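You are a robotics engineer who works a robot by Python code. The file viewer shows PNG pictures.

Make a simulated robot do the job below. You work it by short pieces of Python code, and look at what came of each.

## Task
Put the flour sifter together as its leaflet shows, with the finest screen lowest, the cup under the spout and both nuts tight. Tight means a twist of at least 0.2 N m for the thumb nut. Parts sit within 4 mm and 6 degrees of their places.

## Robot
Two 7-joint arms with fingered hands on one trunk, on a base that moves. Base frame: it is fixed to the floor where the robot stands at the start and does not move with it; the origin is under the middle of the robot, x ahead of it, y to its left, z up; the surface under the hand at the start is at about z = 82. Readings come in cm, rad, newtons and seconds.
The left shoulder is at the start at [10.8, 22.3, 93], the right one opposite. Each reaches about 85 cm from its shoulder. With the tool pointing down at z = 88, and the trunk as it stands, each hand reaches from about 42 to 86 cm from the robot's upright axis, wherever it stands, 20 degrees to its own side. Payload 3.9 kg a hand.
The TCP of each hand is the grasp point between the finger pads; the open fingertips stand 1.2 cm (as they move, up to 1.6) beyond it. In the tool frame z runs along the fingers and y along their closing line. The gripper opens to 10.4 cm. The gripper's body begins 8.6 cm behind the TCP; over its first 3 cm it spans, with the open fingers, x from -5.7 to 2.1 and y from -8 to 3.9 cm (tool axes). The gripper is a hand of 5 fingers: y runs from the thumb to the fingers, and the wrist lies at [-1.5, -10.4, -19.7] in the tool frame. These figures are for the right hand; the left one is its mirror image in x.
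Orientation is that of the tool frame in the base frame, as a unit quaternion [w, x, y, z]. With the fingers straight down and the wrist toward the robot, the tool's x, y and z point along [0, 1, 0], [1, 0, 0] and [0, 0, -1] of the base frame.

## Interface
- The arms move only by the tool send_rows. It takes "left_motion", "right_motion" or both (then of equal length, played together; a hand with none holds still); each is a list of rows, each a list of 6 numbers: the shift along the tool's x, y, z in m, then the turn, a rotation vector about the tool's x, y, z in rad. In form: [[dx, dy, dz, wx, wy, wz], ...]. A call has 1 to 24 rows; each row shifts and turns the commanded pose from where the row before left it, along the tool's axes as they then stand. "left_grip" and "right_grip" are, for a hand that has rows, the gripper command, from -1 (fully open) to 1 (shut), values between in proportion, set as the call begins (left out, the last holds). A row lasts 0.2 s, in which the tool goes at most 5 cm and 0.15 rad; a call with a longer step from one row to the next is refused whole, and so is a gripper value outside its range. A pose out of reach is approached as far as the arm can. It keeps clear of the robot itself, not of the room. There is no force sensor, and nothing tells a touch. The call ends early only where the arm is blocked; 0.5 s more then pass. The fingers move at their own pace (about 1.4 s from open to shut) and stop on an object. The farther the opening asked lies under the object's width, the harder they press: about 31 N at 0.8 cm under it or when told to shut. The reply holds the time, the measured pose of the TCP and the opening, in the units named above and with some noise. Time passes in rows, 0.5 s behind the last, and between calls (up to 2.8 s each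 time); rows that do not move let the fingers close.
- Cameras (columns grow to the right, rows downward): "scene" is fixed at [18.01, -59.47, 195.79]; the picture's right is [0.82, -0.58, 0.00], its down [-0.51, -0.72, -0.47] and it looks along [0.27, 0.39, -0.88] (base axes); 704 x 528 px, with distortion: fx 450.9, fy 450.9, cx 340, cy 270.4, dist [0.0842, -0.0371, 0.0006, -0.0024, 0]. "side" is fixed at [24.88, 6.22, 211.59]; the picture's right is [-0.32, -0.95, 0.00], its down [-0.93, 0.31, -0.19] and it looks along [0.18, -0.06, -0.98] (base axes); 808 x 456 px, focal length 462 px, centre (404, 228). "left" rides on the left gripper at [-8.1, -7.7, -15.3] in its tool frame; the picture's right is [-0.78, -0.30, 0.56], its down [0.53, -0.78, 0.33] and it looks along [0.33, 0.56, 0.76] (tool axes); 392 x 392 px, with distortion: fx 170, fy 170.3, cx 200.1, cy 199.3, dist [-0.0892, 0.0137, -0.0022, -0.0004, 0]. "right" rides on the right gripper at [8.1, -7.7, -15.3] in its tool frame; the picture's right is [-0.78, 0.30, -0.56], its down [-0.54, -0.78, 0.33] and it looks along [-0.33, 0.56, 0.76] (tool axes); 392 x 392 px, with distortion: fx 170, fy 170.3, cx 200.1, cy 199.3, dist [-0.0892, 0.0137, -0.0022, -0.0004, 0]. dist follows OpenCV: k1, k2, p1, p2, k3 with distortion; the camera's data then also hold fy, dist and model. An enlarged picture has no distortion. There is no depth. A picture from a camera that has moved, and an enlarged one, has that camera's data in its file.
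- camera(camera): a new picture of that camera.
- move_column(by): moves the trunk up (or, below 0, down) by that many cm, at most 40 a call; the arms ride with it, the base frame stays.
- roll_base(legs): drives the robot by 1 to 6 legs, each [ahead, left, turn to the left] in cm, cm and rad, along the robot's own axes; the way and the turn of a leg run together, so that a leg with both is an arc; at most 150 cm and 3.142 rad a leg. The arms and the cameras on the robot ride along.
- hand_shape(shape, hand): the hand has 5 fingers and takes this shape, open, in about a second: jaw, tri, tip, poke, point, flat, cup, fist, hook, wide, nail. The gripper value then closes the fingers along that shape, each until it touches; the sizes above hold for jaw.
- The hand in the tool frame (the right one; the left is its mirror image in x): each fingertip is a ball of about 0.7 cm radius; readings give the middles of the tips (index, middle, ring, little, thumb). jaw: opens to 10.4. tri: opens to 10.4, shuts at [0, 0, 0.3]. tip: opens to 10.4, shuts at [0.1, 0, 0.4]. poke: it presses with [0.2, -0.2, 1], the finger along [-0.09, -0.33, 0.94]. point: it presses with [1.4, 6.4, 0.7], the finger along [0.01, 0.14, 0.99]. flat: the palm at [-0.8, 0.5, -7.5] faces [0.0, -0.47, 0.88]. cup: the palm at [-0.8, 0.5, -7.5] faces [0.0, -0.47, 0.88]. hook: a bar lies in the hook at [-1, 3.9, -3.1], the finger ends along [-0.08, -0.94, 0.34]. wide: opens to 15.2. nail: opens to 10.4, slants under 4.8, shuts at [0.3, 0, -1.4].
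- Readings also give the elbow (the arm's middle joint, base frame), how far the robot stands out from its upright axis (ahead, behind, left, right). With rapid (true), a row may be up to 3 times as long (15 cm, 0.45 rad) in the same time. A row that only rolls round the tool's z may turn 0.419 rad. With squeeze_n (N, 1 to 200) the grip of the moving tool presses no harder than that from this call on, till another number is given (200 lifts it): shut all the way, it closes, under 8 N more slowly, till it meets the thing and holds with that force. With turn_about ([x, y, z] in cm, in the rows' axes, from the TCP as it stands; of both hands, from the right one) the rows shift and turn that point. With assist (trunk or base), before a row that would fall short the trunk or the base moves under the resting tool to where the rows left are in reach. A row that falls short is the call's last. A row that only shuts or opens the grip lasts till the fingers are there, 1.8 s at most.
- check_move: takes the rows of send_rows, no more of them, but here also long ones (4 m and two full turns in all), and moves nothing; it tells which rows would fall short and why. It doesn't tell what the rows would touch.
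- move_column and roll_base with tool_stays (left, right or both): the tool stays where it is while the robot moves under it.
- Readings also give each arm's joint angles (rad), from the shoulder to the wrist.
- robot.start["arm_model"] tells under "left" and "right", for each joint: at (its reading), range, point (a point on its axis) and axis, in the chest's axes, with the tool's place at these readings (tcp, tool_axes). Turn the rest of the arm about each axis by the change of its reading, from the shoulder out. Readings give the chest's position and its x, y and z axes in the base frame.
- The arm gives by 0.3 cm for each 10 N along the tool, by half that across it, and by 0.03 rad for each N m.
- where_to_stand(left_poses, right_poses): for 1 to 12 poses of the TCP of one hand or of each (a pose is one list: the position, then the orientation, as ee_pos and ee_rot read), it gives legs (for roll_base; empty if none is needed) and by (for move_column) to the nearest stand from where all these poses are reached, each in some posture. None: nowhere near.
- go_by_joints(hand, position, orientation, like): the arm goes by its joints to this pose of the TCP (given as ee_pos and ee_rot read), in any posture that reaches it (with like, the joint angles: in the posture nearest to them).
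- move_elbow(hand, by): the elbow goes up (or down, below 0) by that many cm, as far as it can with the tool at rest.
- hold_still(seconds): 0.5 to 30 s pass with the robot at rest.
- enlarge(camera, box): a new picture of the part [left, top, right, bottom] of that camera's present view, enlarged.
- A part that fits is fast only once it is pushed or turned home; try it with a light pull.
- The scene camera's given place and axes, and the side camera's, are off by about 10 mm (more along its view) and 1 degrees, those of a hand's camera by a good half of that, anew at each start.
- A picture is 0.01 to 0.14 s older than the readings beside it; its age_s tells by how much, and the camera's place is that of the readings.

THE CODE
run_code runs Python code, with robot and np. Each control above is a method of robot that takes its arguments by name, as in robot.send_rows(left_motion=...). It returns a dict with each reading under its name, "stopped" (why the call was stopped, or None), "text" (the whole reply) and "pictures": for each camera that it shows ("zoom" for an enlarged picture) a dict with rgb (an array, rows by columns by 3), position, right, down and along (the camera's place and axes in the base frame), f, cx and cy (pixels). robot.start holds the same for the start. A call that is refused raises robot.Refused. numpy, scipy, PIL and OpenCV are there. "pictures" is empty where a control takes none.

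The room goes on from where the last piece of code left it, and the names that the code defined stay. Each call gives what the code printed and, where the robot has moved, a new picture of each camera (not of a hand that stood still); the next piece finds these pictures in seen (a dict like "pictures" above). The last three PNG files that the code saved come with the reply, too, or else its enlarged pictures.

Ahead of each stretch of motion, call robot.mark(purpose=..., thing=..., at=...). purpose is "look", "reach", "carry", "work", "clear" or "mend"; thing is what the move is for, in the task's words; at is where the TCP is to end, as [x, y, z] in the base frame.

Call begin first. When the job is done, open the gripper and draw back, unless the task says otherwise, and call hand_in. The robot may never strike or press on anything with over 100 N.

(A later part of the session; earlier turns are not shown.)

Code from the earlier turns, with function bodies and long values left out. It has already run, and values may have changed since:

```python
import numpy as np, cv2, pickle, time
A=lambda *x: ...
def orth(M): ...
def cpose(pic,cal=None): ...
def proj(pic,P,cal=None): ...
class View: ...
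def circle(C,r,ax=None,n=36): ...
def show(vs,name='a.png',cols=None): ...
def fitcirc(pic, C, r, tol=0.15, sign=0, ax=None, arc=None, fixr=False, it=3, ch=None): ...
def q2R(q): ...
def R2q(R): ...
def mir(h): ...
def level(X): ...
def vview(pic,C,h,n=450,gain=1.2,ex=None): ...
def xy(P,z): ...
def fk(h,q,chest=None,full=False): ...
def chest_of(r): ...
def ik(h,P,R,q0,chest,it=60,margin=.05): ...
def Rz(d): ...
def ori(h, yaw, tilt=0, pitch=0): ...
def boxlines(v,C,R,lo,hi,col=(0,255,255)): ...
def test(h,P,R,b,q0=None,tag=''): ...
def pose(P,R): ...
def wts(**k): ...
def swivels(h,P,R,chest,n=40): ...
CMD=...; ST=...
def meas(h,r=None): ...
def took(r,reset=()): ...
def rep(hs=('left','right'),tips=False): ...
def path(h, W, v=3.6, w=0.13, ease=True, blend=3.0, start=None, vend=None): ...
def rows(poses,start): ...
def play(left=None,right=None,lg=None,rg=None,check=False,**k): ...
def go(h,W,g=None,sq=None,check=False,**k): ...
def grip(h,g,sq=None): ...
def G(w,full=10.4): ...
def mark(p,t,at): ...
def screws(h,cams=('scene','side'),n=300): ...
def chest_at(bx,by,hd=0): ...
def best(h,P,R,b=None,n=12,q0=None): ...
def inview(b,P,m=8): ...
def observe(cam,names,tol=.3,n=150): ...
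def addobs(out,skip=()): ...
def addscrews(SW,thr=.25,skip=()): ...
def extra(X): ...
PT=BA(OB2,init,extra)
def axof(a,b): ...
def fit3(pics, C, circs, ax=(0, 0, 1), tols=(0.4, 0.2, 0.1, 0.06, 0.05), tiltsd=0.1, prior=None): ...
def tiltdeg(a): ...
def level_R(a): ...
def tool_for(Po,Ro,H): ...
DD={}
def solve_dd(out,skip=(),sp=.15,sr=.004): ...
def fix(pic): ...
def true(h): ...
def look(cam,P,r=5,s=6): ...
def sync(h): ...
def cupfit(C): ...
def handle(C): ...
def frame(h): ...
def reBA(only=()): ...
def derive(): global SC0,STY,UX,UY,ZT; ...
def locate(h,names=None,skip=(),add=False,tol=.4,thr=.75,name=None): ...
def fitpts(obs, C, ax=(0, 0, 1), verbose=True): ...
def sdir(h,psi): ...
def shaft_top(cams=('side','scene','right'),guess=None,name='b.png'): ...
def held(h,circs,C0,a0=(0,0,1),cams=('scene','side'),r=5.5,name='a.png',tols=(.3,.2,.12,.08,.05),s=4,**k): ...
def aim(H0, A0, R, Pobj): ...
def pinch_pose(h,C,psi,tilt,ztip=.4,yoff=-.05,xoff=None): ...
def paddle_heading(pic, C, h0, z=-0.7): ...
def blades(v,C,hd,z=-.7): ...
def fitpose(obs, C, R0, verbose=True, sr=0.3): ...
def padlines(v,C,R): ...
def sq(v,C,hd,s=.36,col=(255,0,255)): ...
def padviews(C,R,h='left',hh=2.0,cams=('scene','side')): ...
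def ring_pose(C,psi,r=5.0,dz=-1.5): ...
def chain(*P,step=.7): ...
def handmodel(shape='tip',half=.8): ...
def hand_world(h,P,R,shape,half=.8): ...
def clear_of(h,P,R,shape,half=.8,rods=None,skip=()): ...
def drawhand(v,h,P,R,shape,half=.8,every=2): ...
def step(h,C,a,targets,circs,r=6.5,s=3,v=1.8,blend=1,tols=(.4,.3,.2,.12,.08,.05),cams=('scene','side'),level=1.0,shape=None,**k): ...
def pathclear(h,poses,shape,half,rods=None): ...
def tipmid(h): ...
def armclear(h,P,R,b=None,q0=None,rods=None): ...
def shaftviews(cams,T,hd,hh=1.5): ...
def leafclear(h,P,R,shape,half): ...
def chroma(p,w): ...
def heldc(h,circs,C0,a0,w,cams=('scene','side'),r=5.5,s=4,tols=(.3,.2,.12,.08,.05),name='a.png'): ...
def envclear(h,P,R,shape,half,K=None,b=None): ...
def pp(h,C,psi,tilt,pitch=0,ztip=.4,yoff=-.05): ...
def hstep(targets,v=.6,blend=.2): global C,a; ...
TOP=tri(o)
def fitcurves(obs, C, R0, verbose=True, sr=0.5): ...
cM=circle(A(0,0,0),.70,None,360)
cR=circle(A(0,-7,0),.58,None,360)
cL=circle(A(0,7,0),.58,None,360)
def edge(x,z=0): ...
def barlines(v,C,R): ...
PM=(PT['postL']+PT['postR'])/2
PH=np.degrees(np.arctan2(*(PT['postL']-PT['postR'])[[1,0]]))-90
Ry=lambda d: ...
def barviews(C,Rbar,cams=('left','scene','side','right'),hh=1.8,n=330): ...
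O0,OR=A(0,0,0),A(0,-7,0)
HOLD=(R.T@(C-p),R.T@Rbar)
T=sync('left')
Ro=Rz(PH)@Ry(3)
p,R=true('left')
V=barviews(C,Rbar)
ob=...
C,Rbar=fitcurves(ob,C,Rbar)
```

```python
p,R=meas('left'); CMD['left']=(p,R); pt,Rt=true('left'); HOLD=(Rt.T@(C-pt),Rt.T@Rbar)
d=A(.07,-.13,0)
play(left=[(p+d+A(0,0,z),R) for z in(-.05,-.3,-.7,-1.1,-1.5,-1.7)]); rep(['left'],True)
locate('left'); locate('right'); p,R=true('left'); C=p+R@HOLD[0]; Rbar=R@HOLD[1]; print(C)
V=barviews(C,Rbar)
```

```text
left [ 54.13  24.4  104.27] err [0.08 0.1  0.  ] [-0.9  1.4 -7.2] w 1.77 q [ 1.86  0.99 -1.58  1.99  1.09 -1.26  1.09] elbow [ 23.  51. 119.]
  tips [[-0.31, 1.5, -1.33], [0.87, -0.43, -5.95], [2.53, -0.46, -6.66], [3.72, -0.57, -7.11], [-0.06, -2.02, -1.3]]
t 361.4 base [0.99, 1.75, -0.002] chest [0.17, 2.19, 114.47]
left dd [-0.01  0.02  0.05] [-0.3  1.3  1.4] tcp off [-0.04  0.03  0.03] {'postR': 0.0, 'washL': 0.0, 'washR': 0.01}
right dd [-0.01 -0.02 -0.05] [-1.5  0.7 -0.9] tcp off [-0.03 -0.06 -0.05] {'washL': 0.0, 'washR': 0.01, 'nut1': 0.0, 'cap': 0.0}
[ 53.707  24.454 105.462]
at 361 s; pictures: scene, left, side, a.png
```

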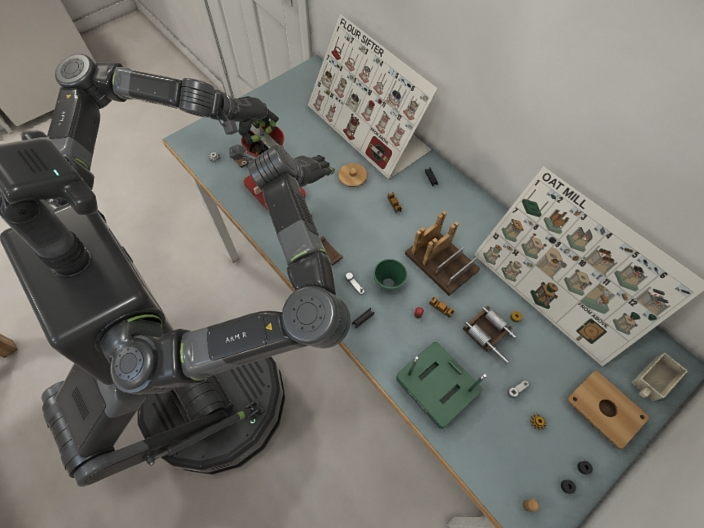

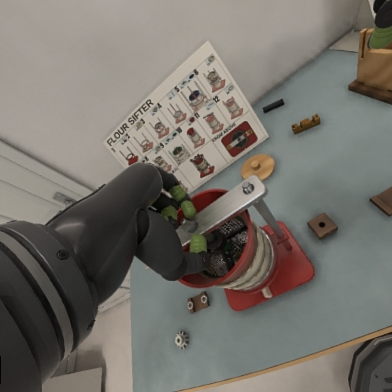

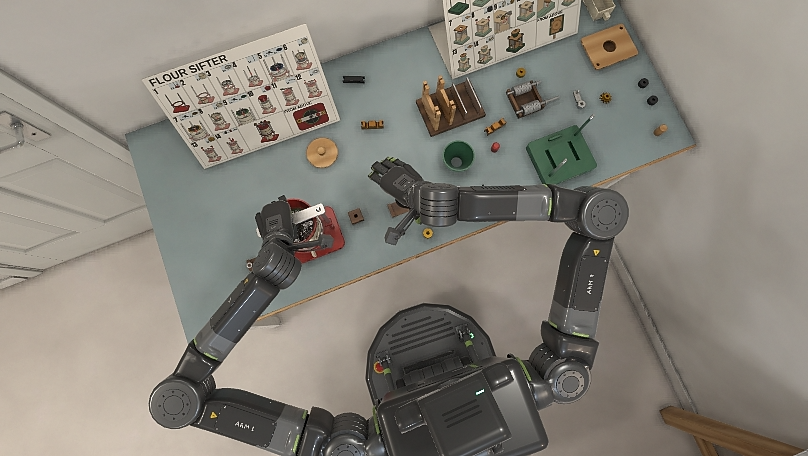

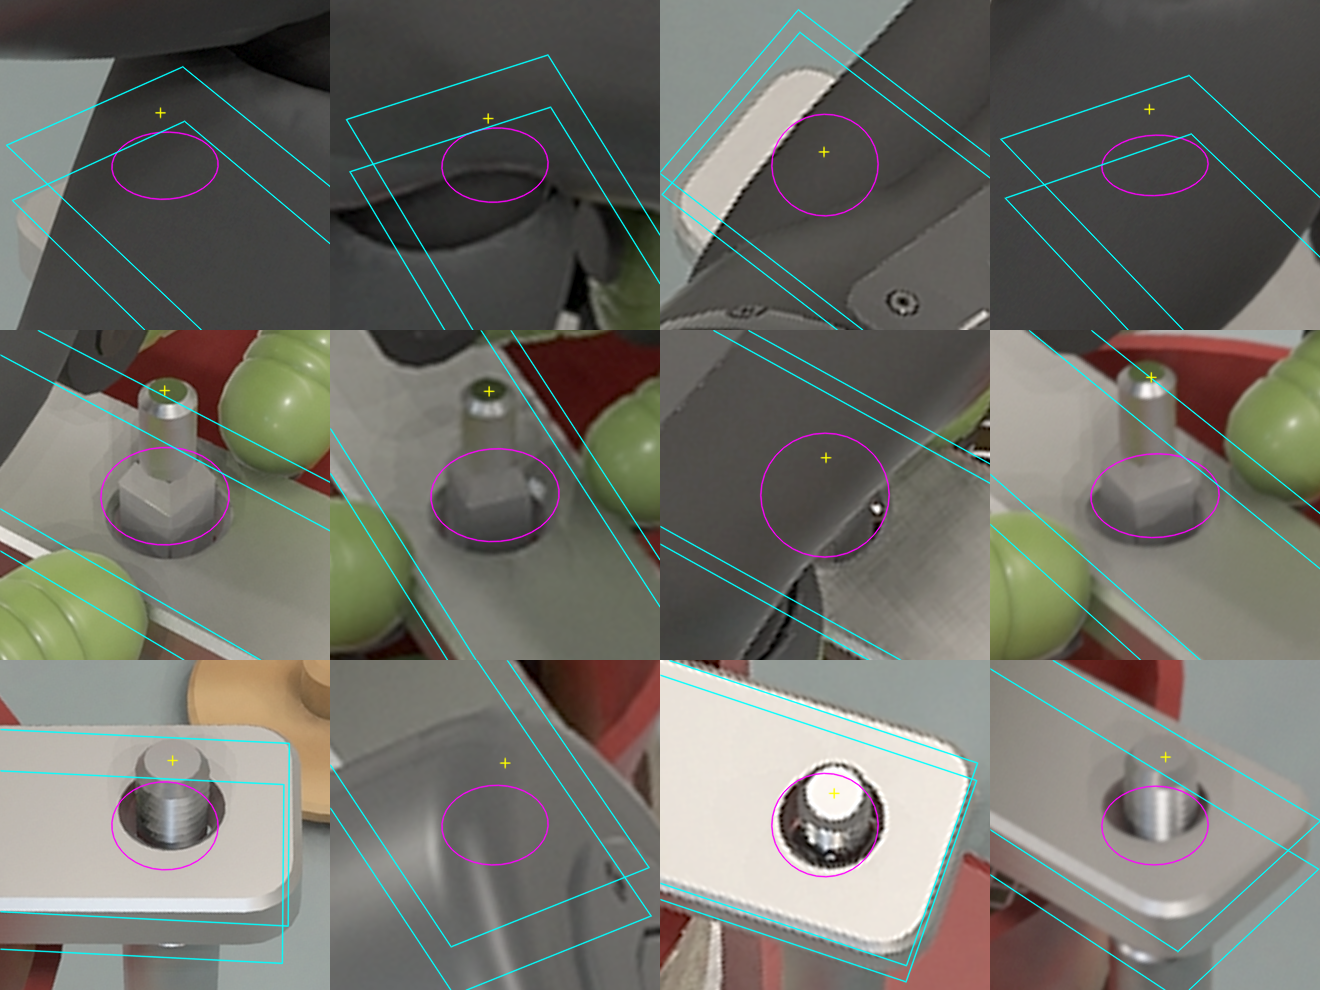

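```python
p,R=meas('left'); CMD['left']=(p,R)
play(left=[(p+A(0,0,z),R) for z in(-.3,-.65,-.9)]); rep(['left'],True)
locate('left'); locate('right'); p,R=true('left'); C=p+R@HOLD[0]; Rbar=R@HOLD[1]; print(C)
V=barviews(xy(PM,104.4),Rz(PH))
Cw=(PT['washL']+PT['washR'])/2
vw=[View(look(c,Cw,4.5,6),Cw,3.8,600,'cam',1.3) for c in('left','right','scene')]
show(vw,'b.png')
```

```text
left [ 54.03  24.24 103.37] err [-0.1  -0.16  0.  ] [-1.4 -1.4 -0.1] w 1.79 q [ 1.84  1.   -1.58  2.    1.07 -1.25  1.1 ] elbow [ 23.  51. 118.]
  tips [[-0.31, 1.5, -1.33], [0.87, -0.43, -5.95], [2.53, -0.46, -6.66], [3.72, -0.57, -7.11], [-0.08, -1.98, -1.44]]
t 362.4 base [0.99, 1.75, -0.002] chest [0.16, 2.18, 114.48]
left dd [0.1  0.12 0.12] [ 0.7 -1.   1.4] tcp off [0.1  0.14 0.14] {'postR': 0.0, 'washL': 0.0, 'washR': 0.0}
right dd [-0.   -0.11 -0.09] [ 0.3  1.3 -0.5] tcp off [-0.02 -0.11 -0.11] {'postR': 0.01, 'washL': 0.0, 'washR': 0.0, 'nut1': 0.01, 'cap': 0.01}
[ 53.743  24.405 104.661]
at 362 s; pictures: scene, left, side, a.png, b.png
```

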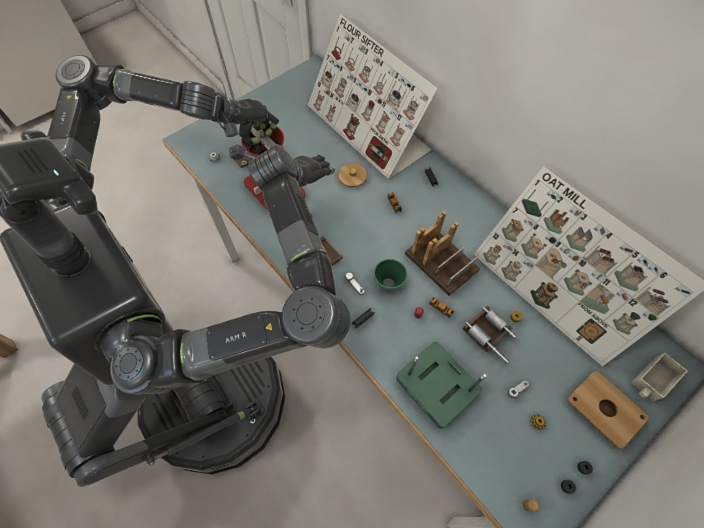

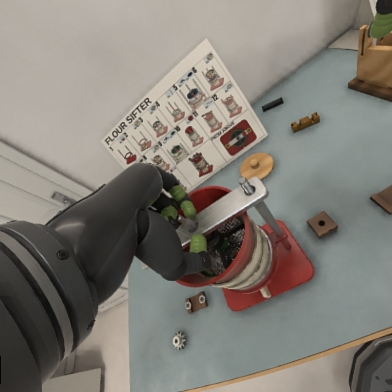

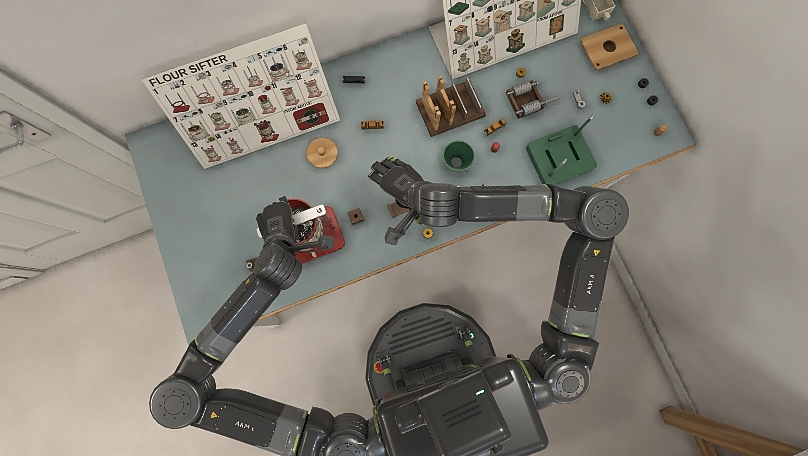

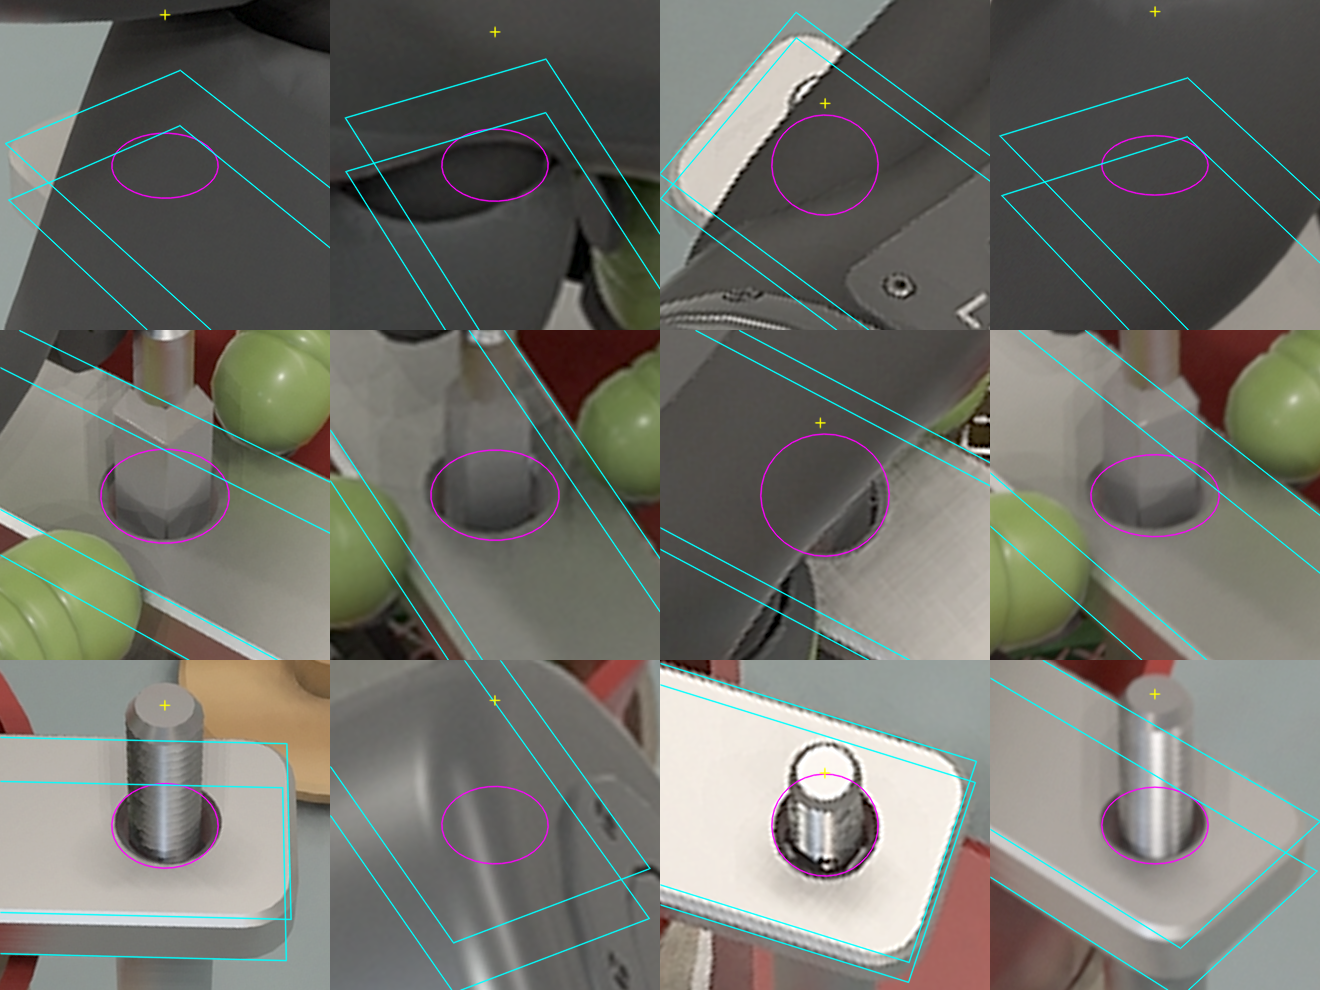

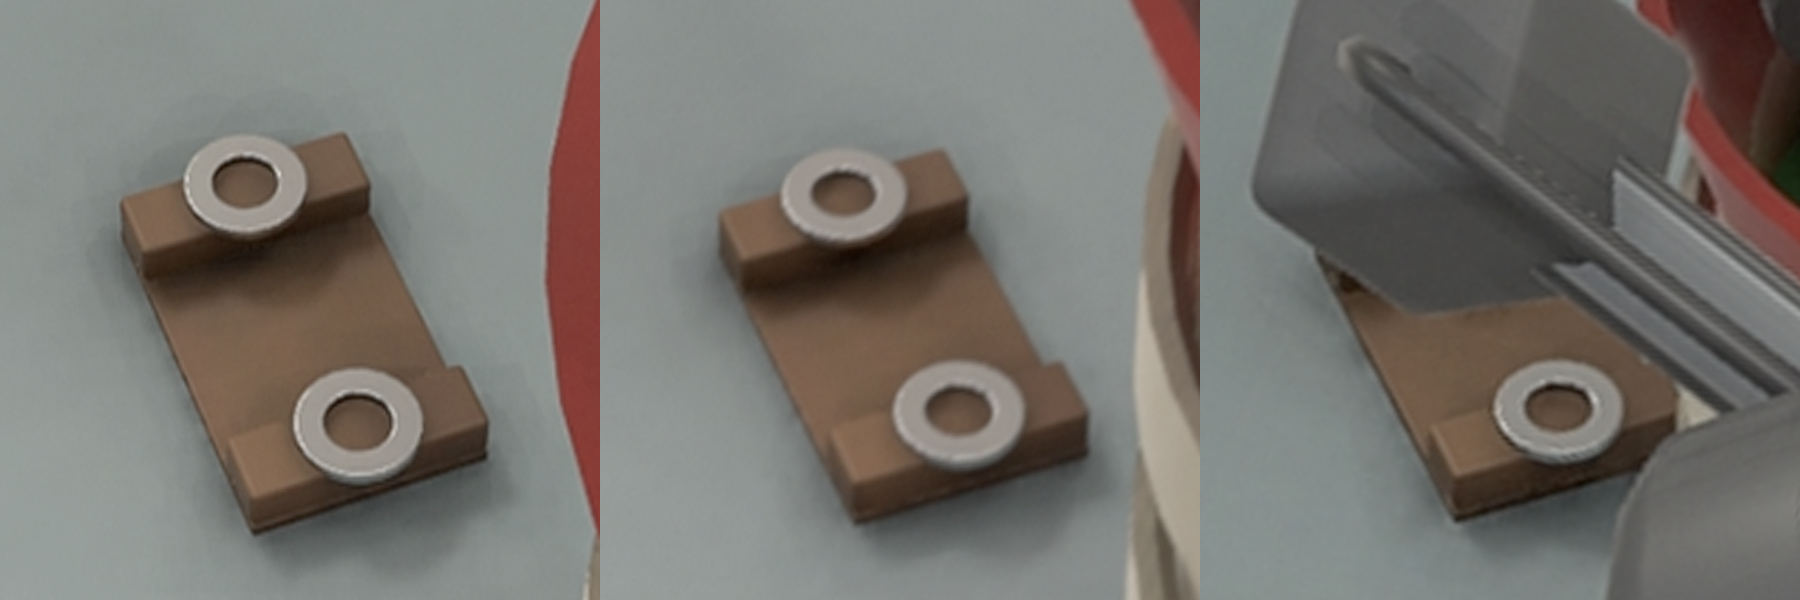

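```python
WH=np.degrees(np.arctan2(*(PT['washL']-PT['washR'])[[1,0]]))-180; print('pinch heading',WH)
p,R=meas('left'); CMD['left']=(p,R)
Rw=ori('left',WH,0,3.4)
Pw=xy(PT['washL'],83.42)
W=[(p+A(0,0,3),R),(p+A(0,1,5.8),R),(A(52.5,34,109),ori('left',-30,0)),(A(51.2,42.5,103),ori('left',-70,0,2)),(Pw+A(0,0,6),Rw)]
print(go('left',W,check=True,blend=2))
for w in path('left',W,blend=2): print(np.round(w[0],1),clear_of('left',*w,'tip',2.6))
```

```text
pinch heading -86.35282264310902
every row is in reach
left fingertips at the last pose, as now bent (base frame): [[50.7, 41.3, 90.8], [51.8, 43.4, 95.3], [53.4, 43.7, 96.0], [54.6, 43.9, 96.5], [50.7, 44.8, 90.7]]
[ 54.   24.2 104.6] {'shaft': (0.2, 'middle'), 'postL': (3.0, 'little'), 'postR': (6.0, 'thumb')}
[ 54.   24.6 107.3] {'shaft': (1.0, 'thumb'), 'postL': (5.2, 'little'), 'postR': (6.3, 'thumb')}
[ 53.9  26.2 109.2] {'shaft': (2.2, 'thumb'), 'postL': (4.5, 'thumb'), 'postR': (8.1, 'index')}
[ 53.5  28.3 109.1] {'shaft': (3.4, 'index'), 'postL': (2.9, 'thumb'), 'postR': (9.7, 'index')}
[ 53.1  30.4 109.1] {'shaft': (4.7, 'index'), 'postL': (2.4, 'thumb'), 'postR': (11.3, 'index')}
[ 52.7  32.6 109. ] {'shaft': (6.2, 'index'), 'postL': (1.9, 'index'), 'postR': (13.0, 'index')}
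[ 52.4  34.5 108.6] {'shaft': (7.5, 'index'), 'postL': (1.8, 'index'), 'postR': (14.3, 'index')}
[ 52.2  36.1 107.5] {'shaft': (8.4, 'index'), 'postL': (2.0, 'index'), 'postR': (15.2, 'index')}
[ 51.9  37.7 106.4] {'shaft': (9.2, 'index'), 'postL': (2.7, 'index'), 'postR': (16.1, 'index')}
[ 51.7  39.3 105.2] {'shaft': (10.2, 'index'), 'postL': (3.6, 'index'), 'postR': (17.2, 'index')}
[ 51.4  40.9 104.1] {'shaft': (11.5, 'index'), 'postL': (4.5, 'index'), 'postR': (18.4, 'index')}
[ 51.2  42.4 102.8] {'shaft': (12.8, 'index'), 'postL': (5.7, 'index'), 'postR': (19.7, 'index')}
[51.2 42.5 99.3] {'shaft': (12.9, 'index'), 'postL': (5.8, 'index'), 'postR': (19.8, 'index')}
[51.1 42.5 95.7] {'shaft': (12.9, 'index'), 'postL': (5.8, 'index'), 'postR': (19.8, 'index')}
[51.1 42.5 92.3] {'shaft': (12.9, 'index'), 'postL': (5.9, 'index'), 'postR': (19.8, 'index')}
[51.  42.5 90.2] {'shaft': (12.9, 'index'), 'postL': (5.9, 'index'), 'postR': (19.8, 'index')}
[51.  42.5 89.4] {'shaft': (12.9, 'index'), 'postL': (6.0, 'index'), 'postR': (19.8, 'index')}
at 362 s; pictures: scene, side
```

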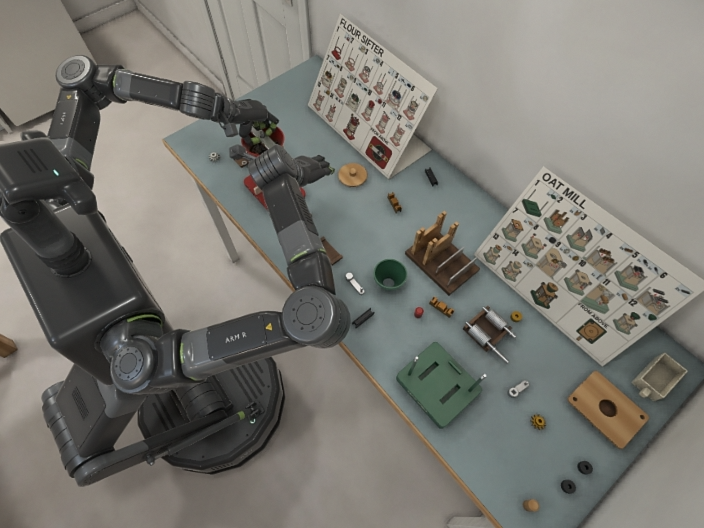

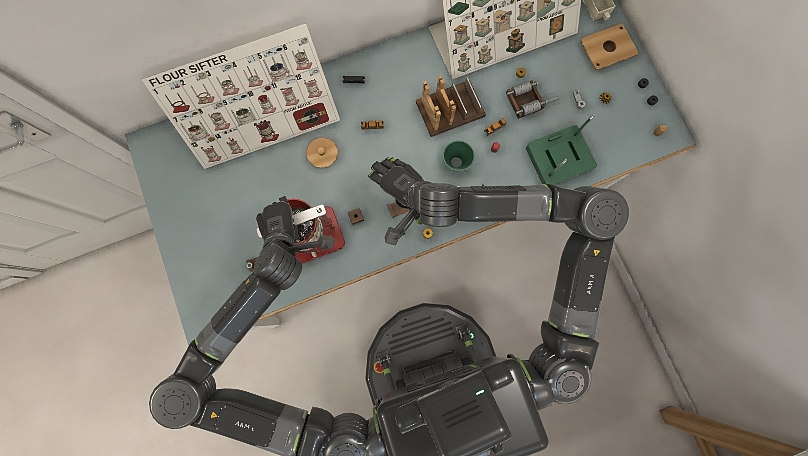

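```python
mark('clear','bridge bar',W[1][0])
grip('left',G(3.5))
mark('reach','first washer',Pw)
go('left',W,blend=2)
took(robot.hand_shape(shape='tip',hand='left'),('left',))
ps=path('left',[(Pw+A(0,0,1.6),Rw)],v=.8)
play(left=ps,lg=G(2.3)); rep(['left'],True)
locate('left',['washL','washR']); locate('right')
p,R=true('left'); print(p-Pw)
tp=p+A(ST['r']['left_fingertips'])[[0,4]]@R.T
vt=[View(look(c,p,4,6),p+A(0,0,-1),3,600,'cam',1.3).mark(tp).circ(PT['washL'],.8,dots=12) for c in('left','right','side')]
show(vt,'b.png')
V=barviews(xy(PM,104.4),Rz(PH),cams=('scene','side','right'))
```

```text
left [51.06 42.55 84.84] err [ 0.02  0.02 -0.18] [ 1.3 -0.1  0.4] w 2.13 q [ 1.4   1.04 -1.48  1.03  2.24 -1.41 -1.64] elbow [ 22.  52. 110.]
  tips [[-0.13, 1.33, 0.31], [0.92, -0.44, -4.75], [2.49, -0.68, -5.67], [3.6, -0.74, -6.37], [0.05, -1.71, 0.14]]
t 371.2 base [0.99, 1.75, -0.002] chest [0.29, 2.29, 114.05]
left NOT LOCATED
right dd [-0.02 -0.03 -0.04] [-1.4  0.8 -0.7] tcp off [-0.03 -0.06 -0.05] {'washR': 0.0, 'nut1': 0.0, 'cap': 0.0}
[0.023 0.017 1.42 ]
at 371 s; pictures: scene, left, side, b.png, a.png
```

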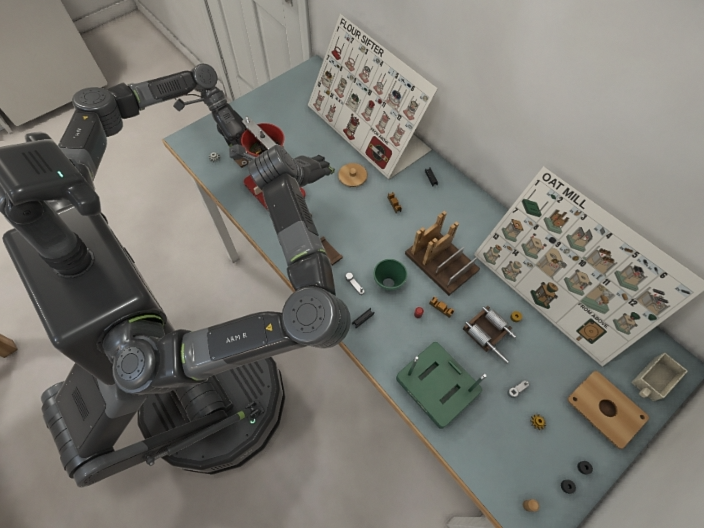

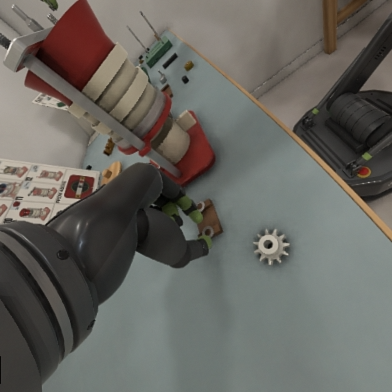

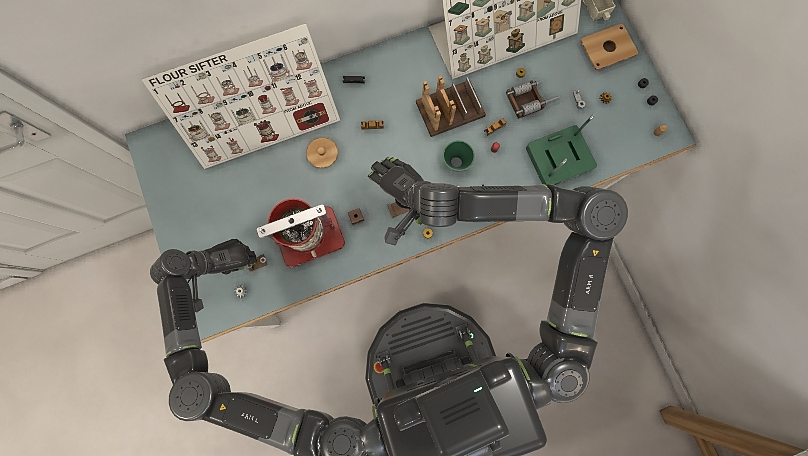

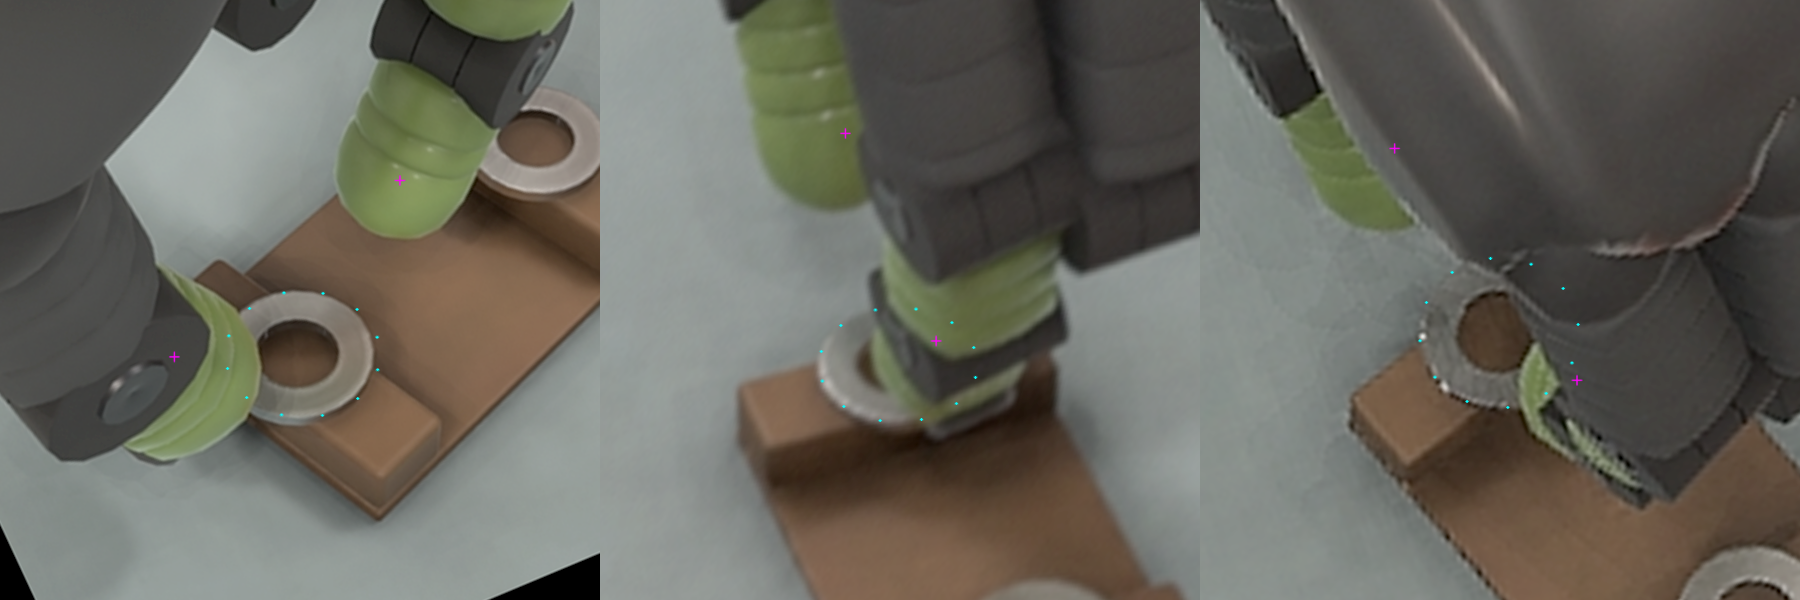

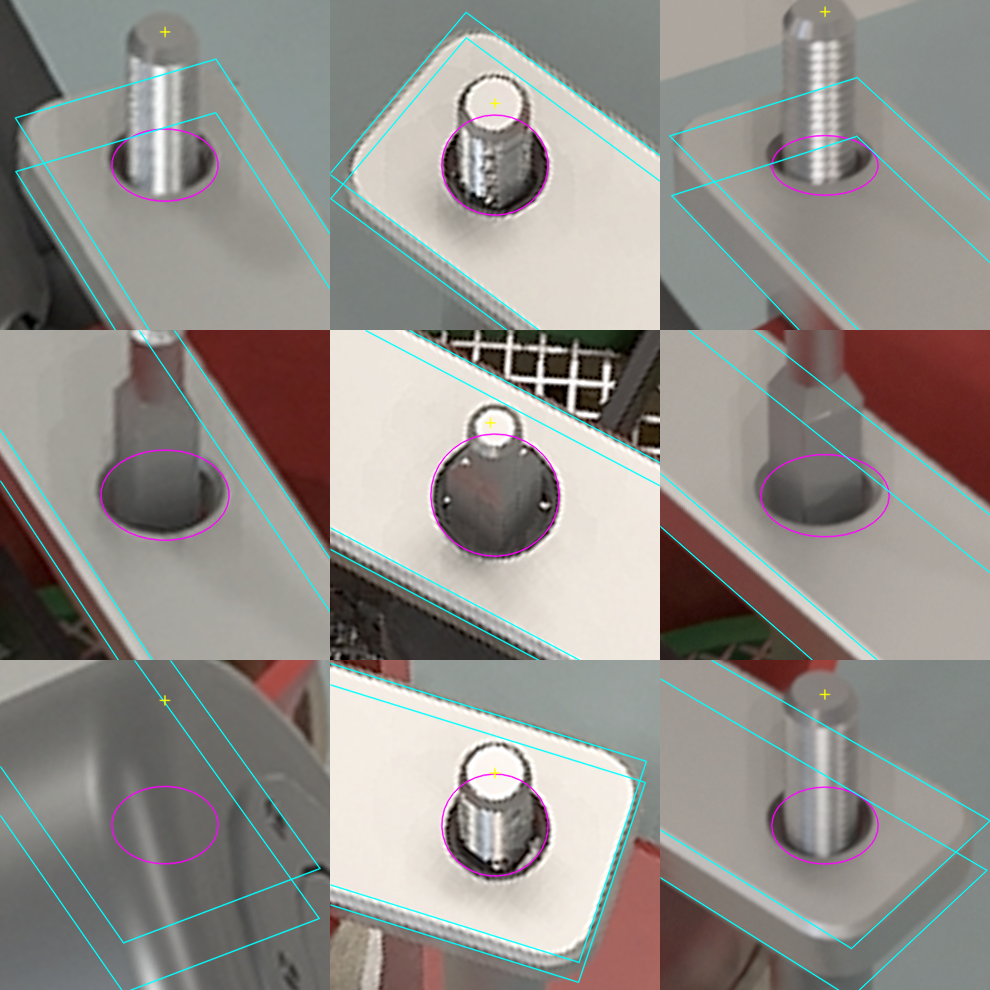

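```python
grip('left',G(2.7)); rep(['left'],True)
o=[]
pic=look('left',PT['washL'],6,6)
for k in('washL','washR'):
    c,r,rms,inl=fitcirc(pic,PT[k],.43,.1); print(k,c-PT[k],r,inl); o.append((k,(pic,proj(pic,c),.02)))
solve_dd(dict(o))
p,R=true('left'); print(p-Pw)
tp=p+A(ST['r']['left_fingertips'])[[0,4]]@R.T; print(tp-PT['washL'])
vt=[View(look(c,p,4,6),p+A(0,0,-1),3,600,'cam',1.3).mark(tp).circ(PT['washL'],.8,dots=12) for c in('left','right','side')]
for v in vt:
    for x,r in zip(tp,(.68,.8)): v.line(circle(x,r,x-cpose(v.pic)[0],24),(255,255,0),True)
show(vt,'b.png')
```

```text
left [51.06 42.54 84.85] err [ 0.02  0.01 -0.17] [ 1.3 -0.1  0.4] w 2.83 q [ 1.4   1.04 -1.48  1.03  2.24 -1.41 -1.64] elbow [ 22.  52. 110.]
  tips [[0.0, 2.09, 0.34], [0.88, -0.29, -4.68], [2.49, -0.61, -5.59], [3.48, -0.85, -6.19], [0.05, -2.12, 0.27]]
t 371.8 base [0.99, 1.75, -0.002] chest [0.29, 2.29, 114.05]
washL [0.041 0.048 0.   ] 0.43814989149293904 1.0
washR [0.024 0.049 0.   ] 0.4332823882010162 0.7
left dd [-0.03 -0.04 -0.01] [-0.8  0.4  0.5] tcp off [-0.03 -0.05 -0.  ] {'washL': 0.01, 'washR': 0.01}
[-0.008 -0.04   1.426]
[[ 0.128 -2.142  1.697]
 [-0.094  2.059  1.519]]
at 372 s; pictures: scene, left, side, b.png
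```

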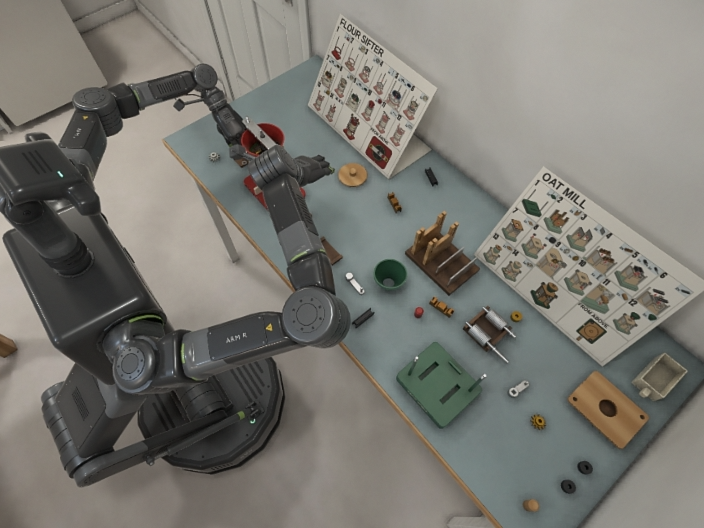

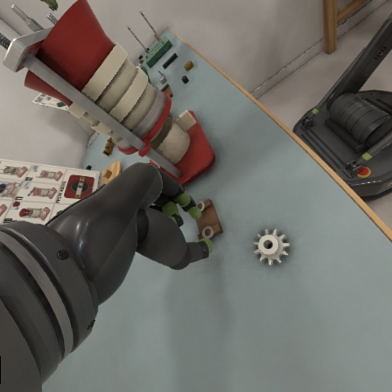

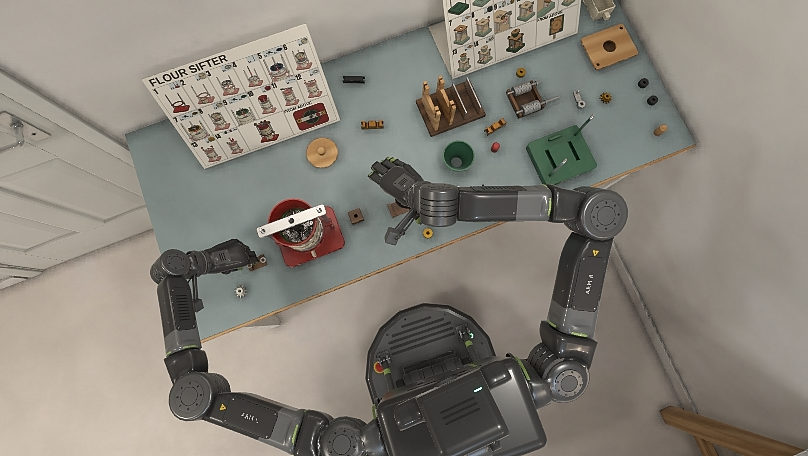

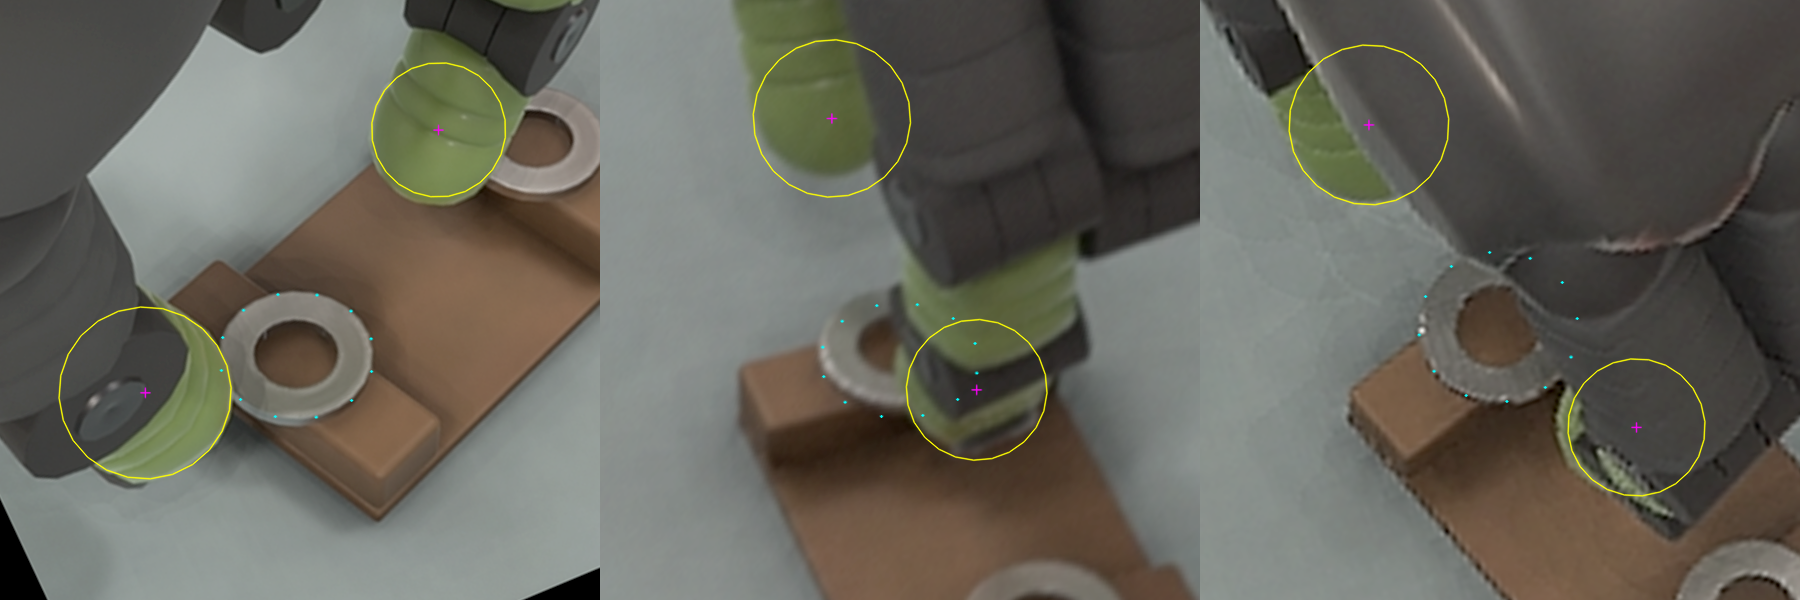

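```python
p,R=meas('left'); CMD['left']=(p,R)
go('left',[(p+A(-.02,.08,-1.55),R)],v=.5); rep(['left'],True)
def washloc(ks,hr=.43):
    pic=look('left',PT[ks[0]],6,6); o=[]
    for k in ks:
        c,r,rms,inl=fitcirc(pic,PT[k],hr,.14); print(k,c-PT[k],r,inl)
        if inl>.5 and abs(r-hr)<.03: o.append((k,(pic,proj(pic,c),.02)))
    solve_dd(dict(o))
def tipviews(h,P,cams,hh=2.6,name='b.png',r=.8):
    p,R=true(h); tp=p+A(ST['r'][h+'_fingertips'])[[0,4]]@R.T; print('tips rel',np.round(tp-P,2).tolist())
    vt=[View(look(c,P,hh+1,6),P,hh,500,'cam',1.3).mark(tp).circ(P,r,dots=12) for c in cams]
    show(vt,name); return vt
washloc(['washL','washR'])
vt=tipviews('left',PT['washL'],('left','right','side'))
```

```text
left [50.93 42.55 83.55] err [-0.11 -0.07  0.25] [0. 0. 0.] w 2.86 q [ 1.36  1.03 -1.48  1.01  2.24 -1.39 -1.67] elbow [ 22.  51. 109.]
  tips [[0.0, 2.09, 0.34], [0.88, -0.29, -4.68], [2.49, -0.61, -5.59], [3.48, -0.85, -6.19], [0.0, -2.08, 0.32]]
t 373.1 base [0.99, 1.75, -0.002] chest [0.28, 2.29, 114.05]
washL [0.072 0.144 0.   ] 0.43439724709929917 1.0
washR [0.103 0.199 0.   ] 0.4848231688364955 0.45
left dd [-0.06 -0.11  0.01] [-1.1  0.6 -0.9] tcp off [-0.08 -0.13  0.02] {'washL': 0.0}
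tips rel [[-0.05, -2.22, 0.42], [-0.32, 1.94, 0.19]]
at 373 s; pictures: scene, left, side, b.png
```

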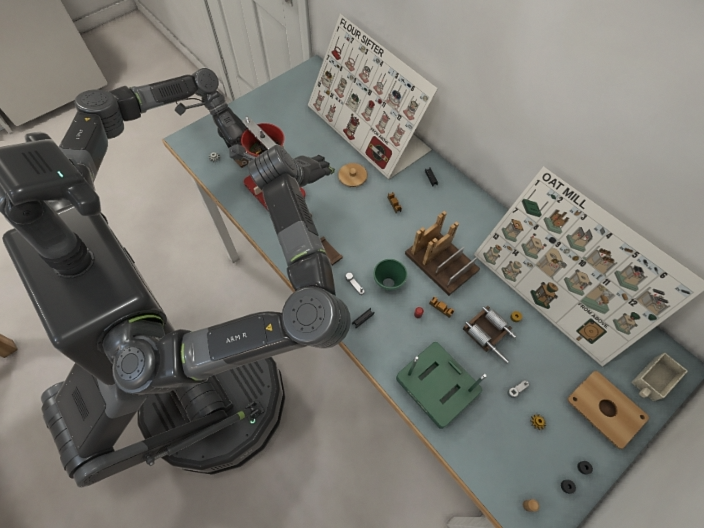

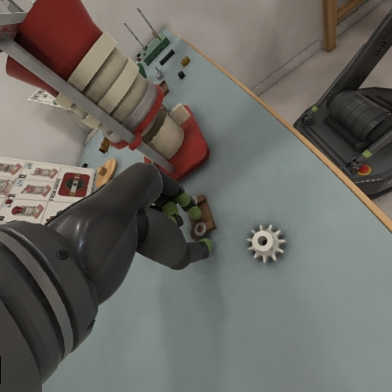

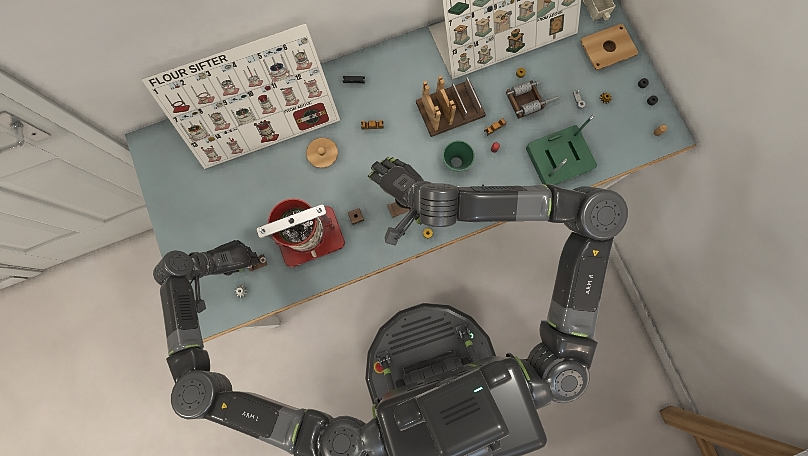

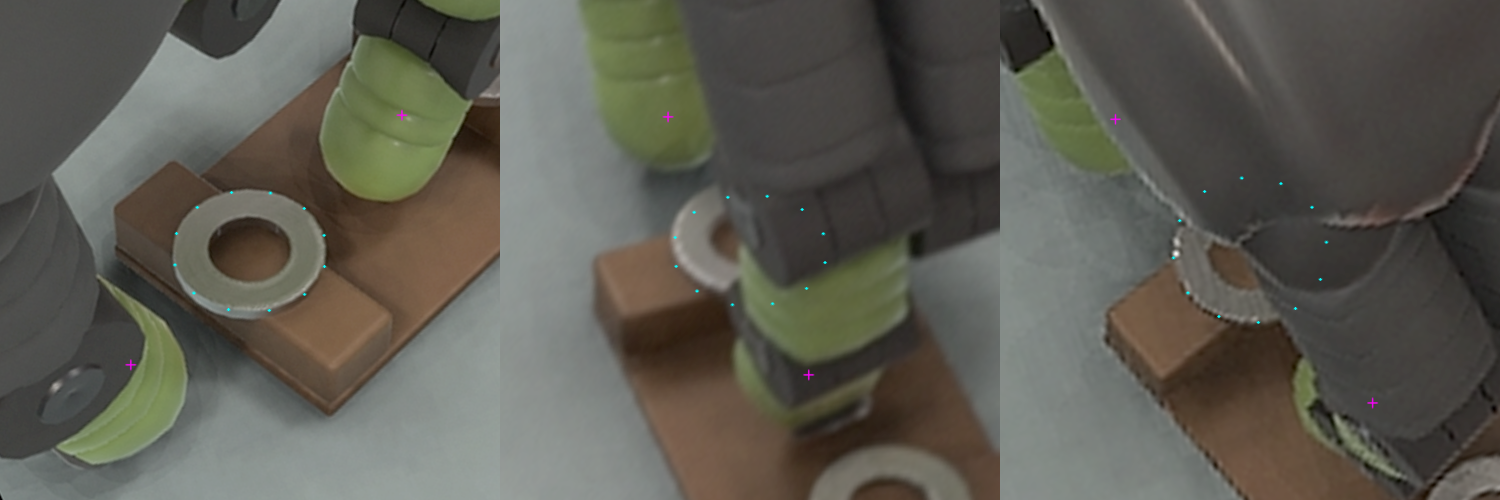

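```python
s0=robot.start['pictures']
MNT={}
for h in('left','right'):
    p0,R0=A(robot.start[h+'_ee_pos']),q2R(robot.start[h+'_ee_rot']); Rc=orth(A([s0[h][k] for k in('right','down','along')]).T); MNT[h]=(R0.T@(A(s0[h]['position'])-p0),R0.T@Rc); print(MNT[h][0])
def fresh(h):
    s=robot.camera(camera=h)['pictures'][h]; Rc=orth(A([s[k] for k in('right','down','along')]).T); R=Rc@MNT[h][1].T; p=A(s['position'])-R@MNT[h][0]
    old=meas(h)[0]; ST['r']=dict(ST['r']); ST['r'][h+'_ee_pos']=p.tolist(); ST['r'][h+'_ee_rot']=list(R2q(R)); print('fresh',h,np.round(p,2),'moved',np.round(p-old,2))
    return p,R
print(robot.camera(camera='left')['pictures']['left']['position'],robot.camera(camera='left')['pictures']['left']['right'])
fresh('left'); washloc(['washL'])
vt=tipviews('left',PT['washL'],('left','right','side'))
```

```text
[ -8.04   -7.603 -15.359]
[  8.238  -7.722 -15.401]
[42.49 50.58 98.25] [-0.792  0.214 -0.572]
fresh left [51.05 42.67 83.34] moved [ 0.12  0.12 -0.21]
washL [0.001 0.002 0.   ] 0.4347549483219446 1.0
left dd [-0.06 -0.11  0.01] [-1.1  0.6 -0.9] tcp off [-0.08 -0.13  0.02] {'washL': 0.0}
tips rel [[0.07, -2.1, 0.2], [-0.19, 2.06, -0.02]]
at 373 s; pictures: b.png
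```

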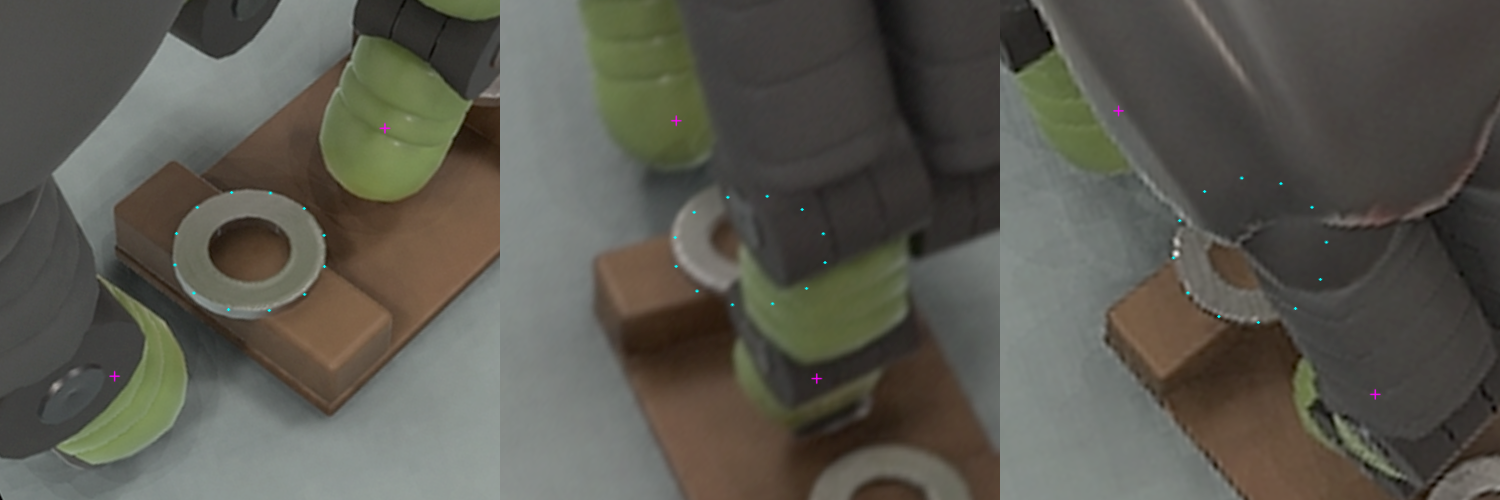

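```python
CMD['left']=meas('left')
grip('left',1,4); rep(['left'],True)
dd=DD['left'][1].copy(); DD['left']=(ST['r']['time'],dd); fresh('left')
vt=tipviews('left',PT['washL'],('left','right','side'))
```

```text
left [51.13 42.62 83.46] err [ 0.08 -0.05  0.12] [-2.5 -0.3  0.1] w 1.01 q [ 1.36  1.03 -1.48  1.01  2.24 -1.39 -1.67] elbow [ 22.  51. 109.]
  tips [[-0.17, 0.98, 0.39], [0.84, -0.41, -5.25], [2.5, -0.73, -6.01], [3.63, -0.74, -6.53], [-0.01, -1.09, 0.16]]
t 374.7 base [0.99, 1.75, -0.002] chest [0.28, 2.28, 114.05]
fresh left [50.88 42.68 83.22] moved [-0.25  0.06 -0.24]
tips rel [[-0.35, -1.0, -0.03], [-0.32, 1.09, 0.08]]
at 375 s; pictures: scene, left, side, b.png
```

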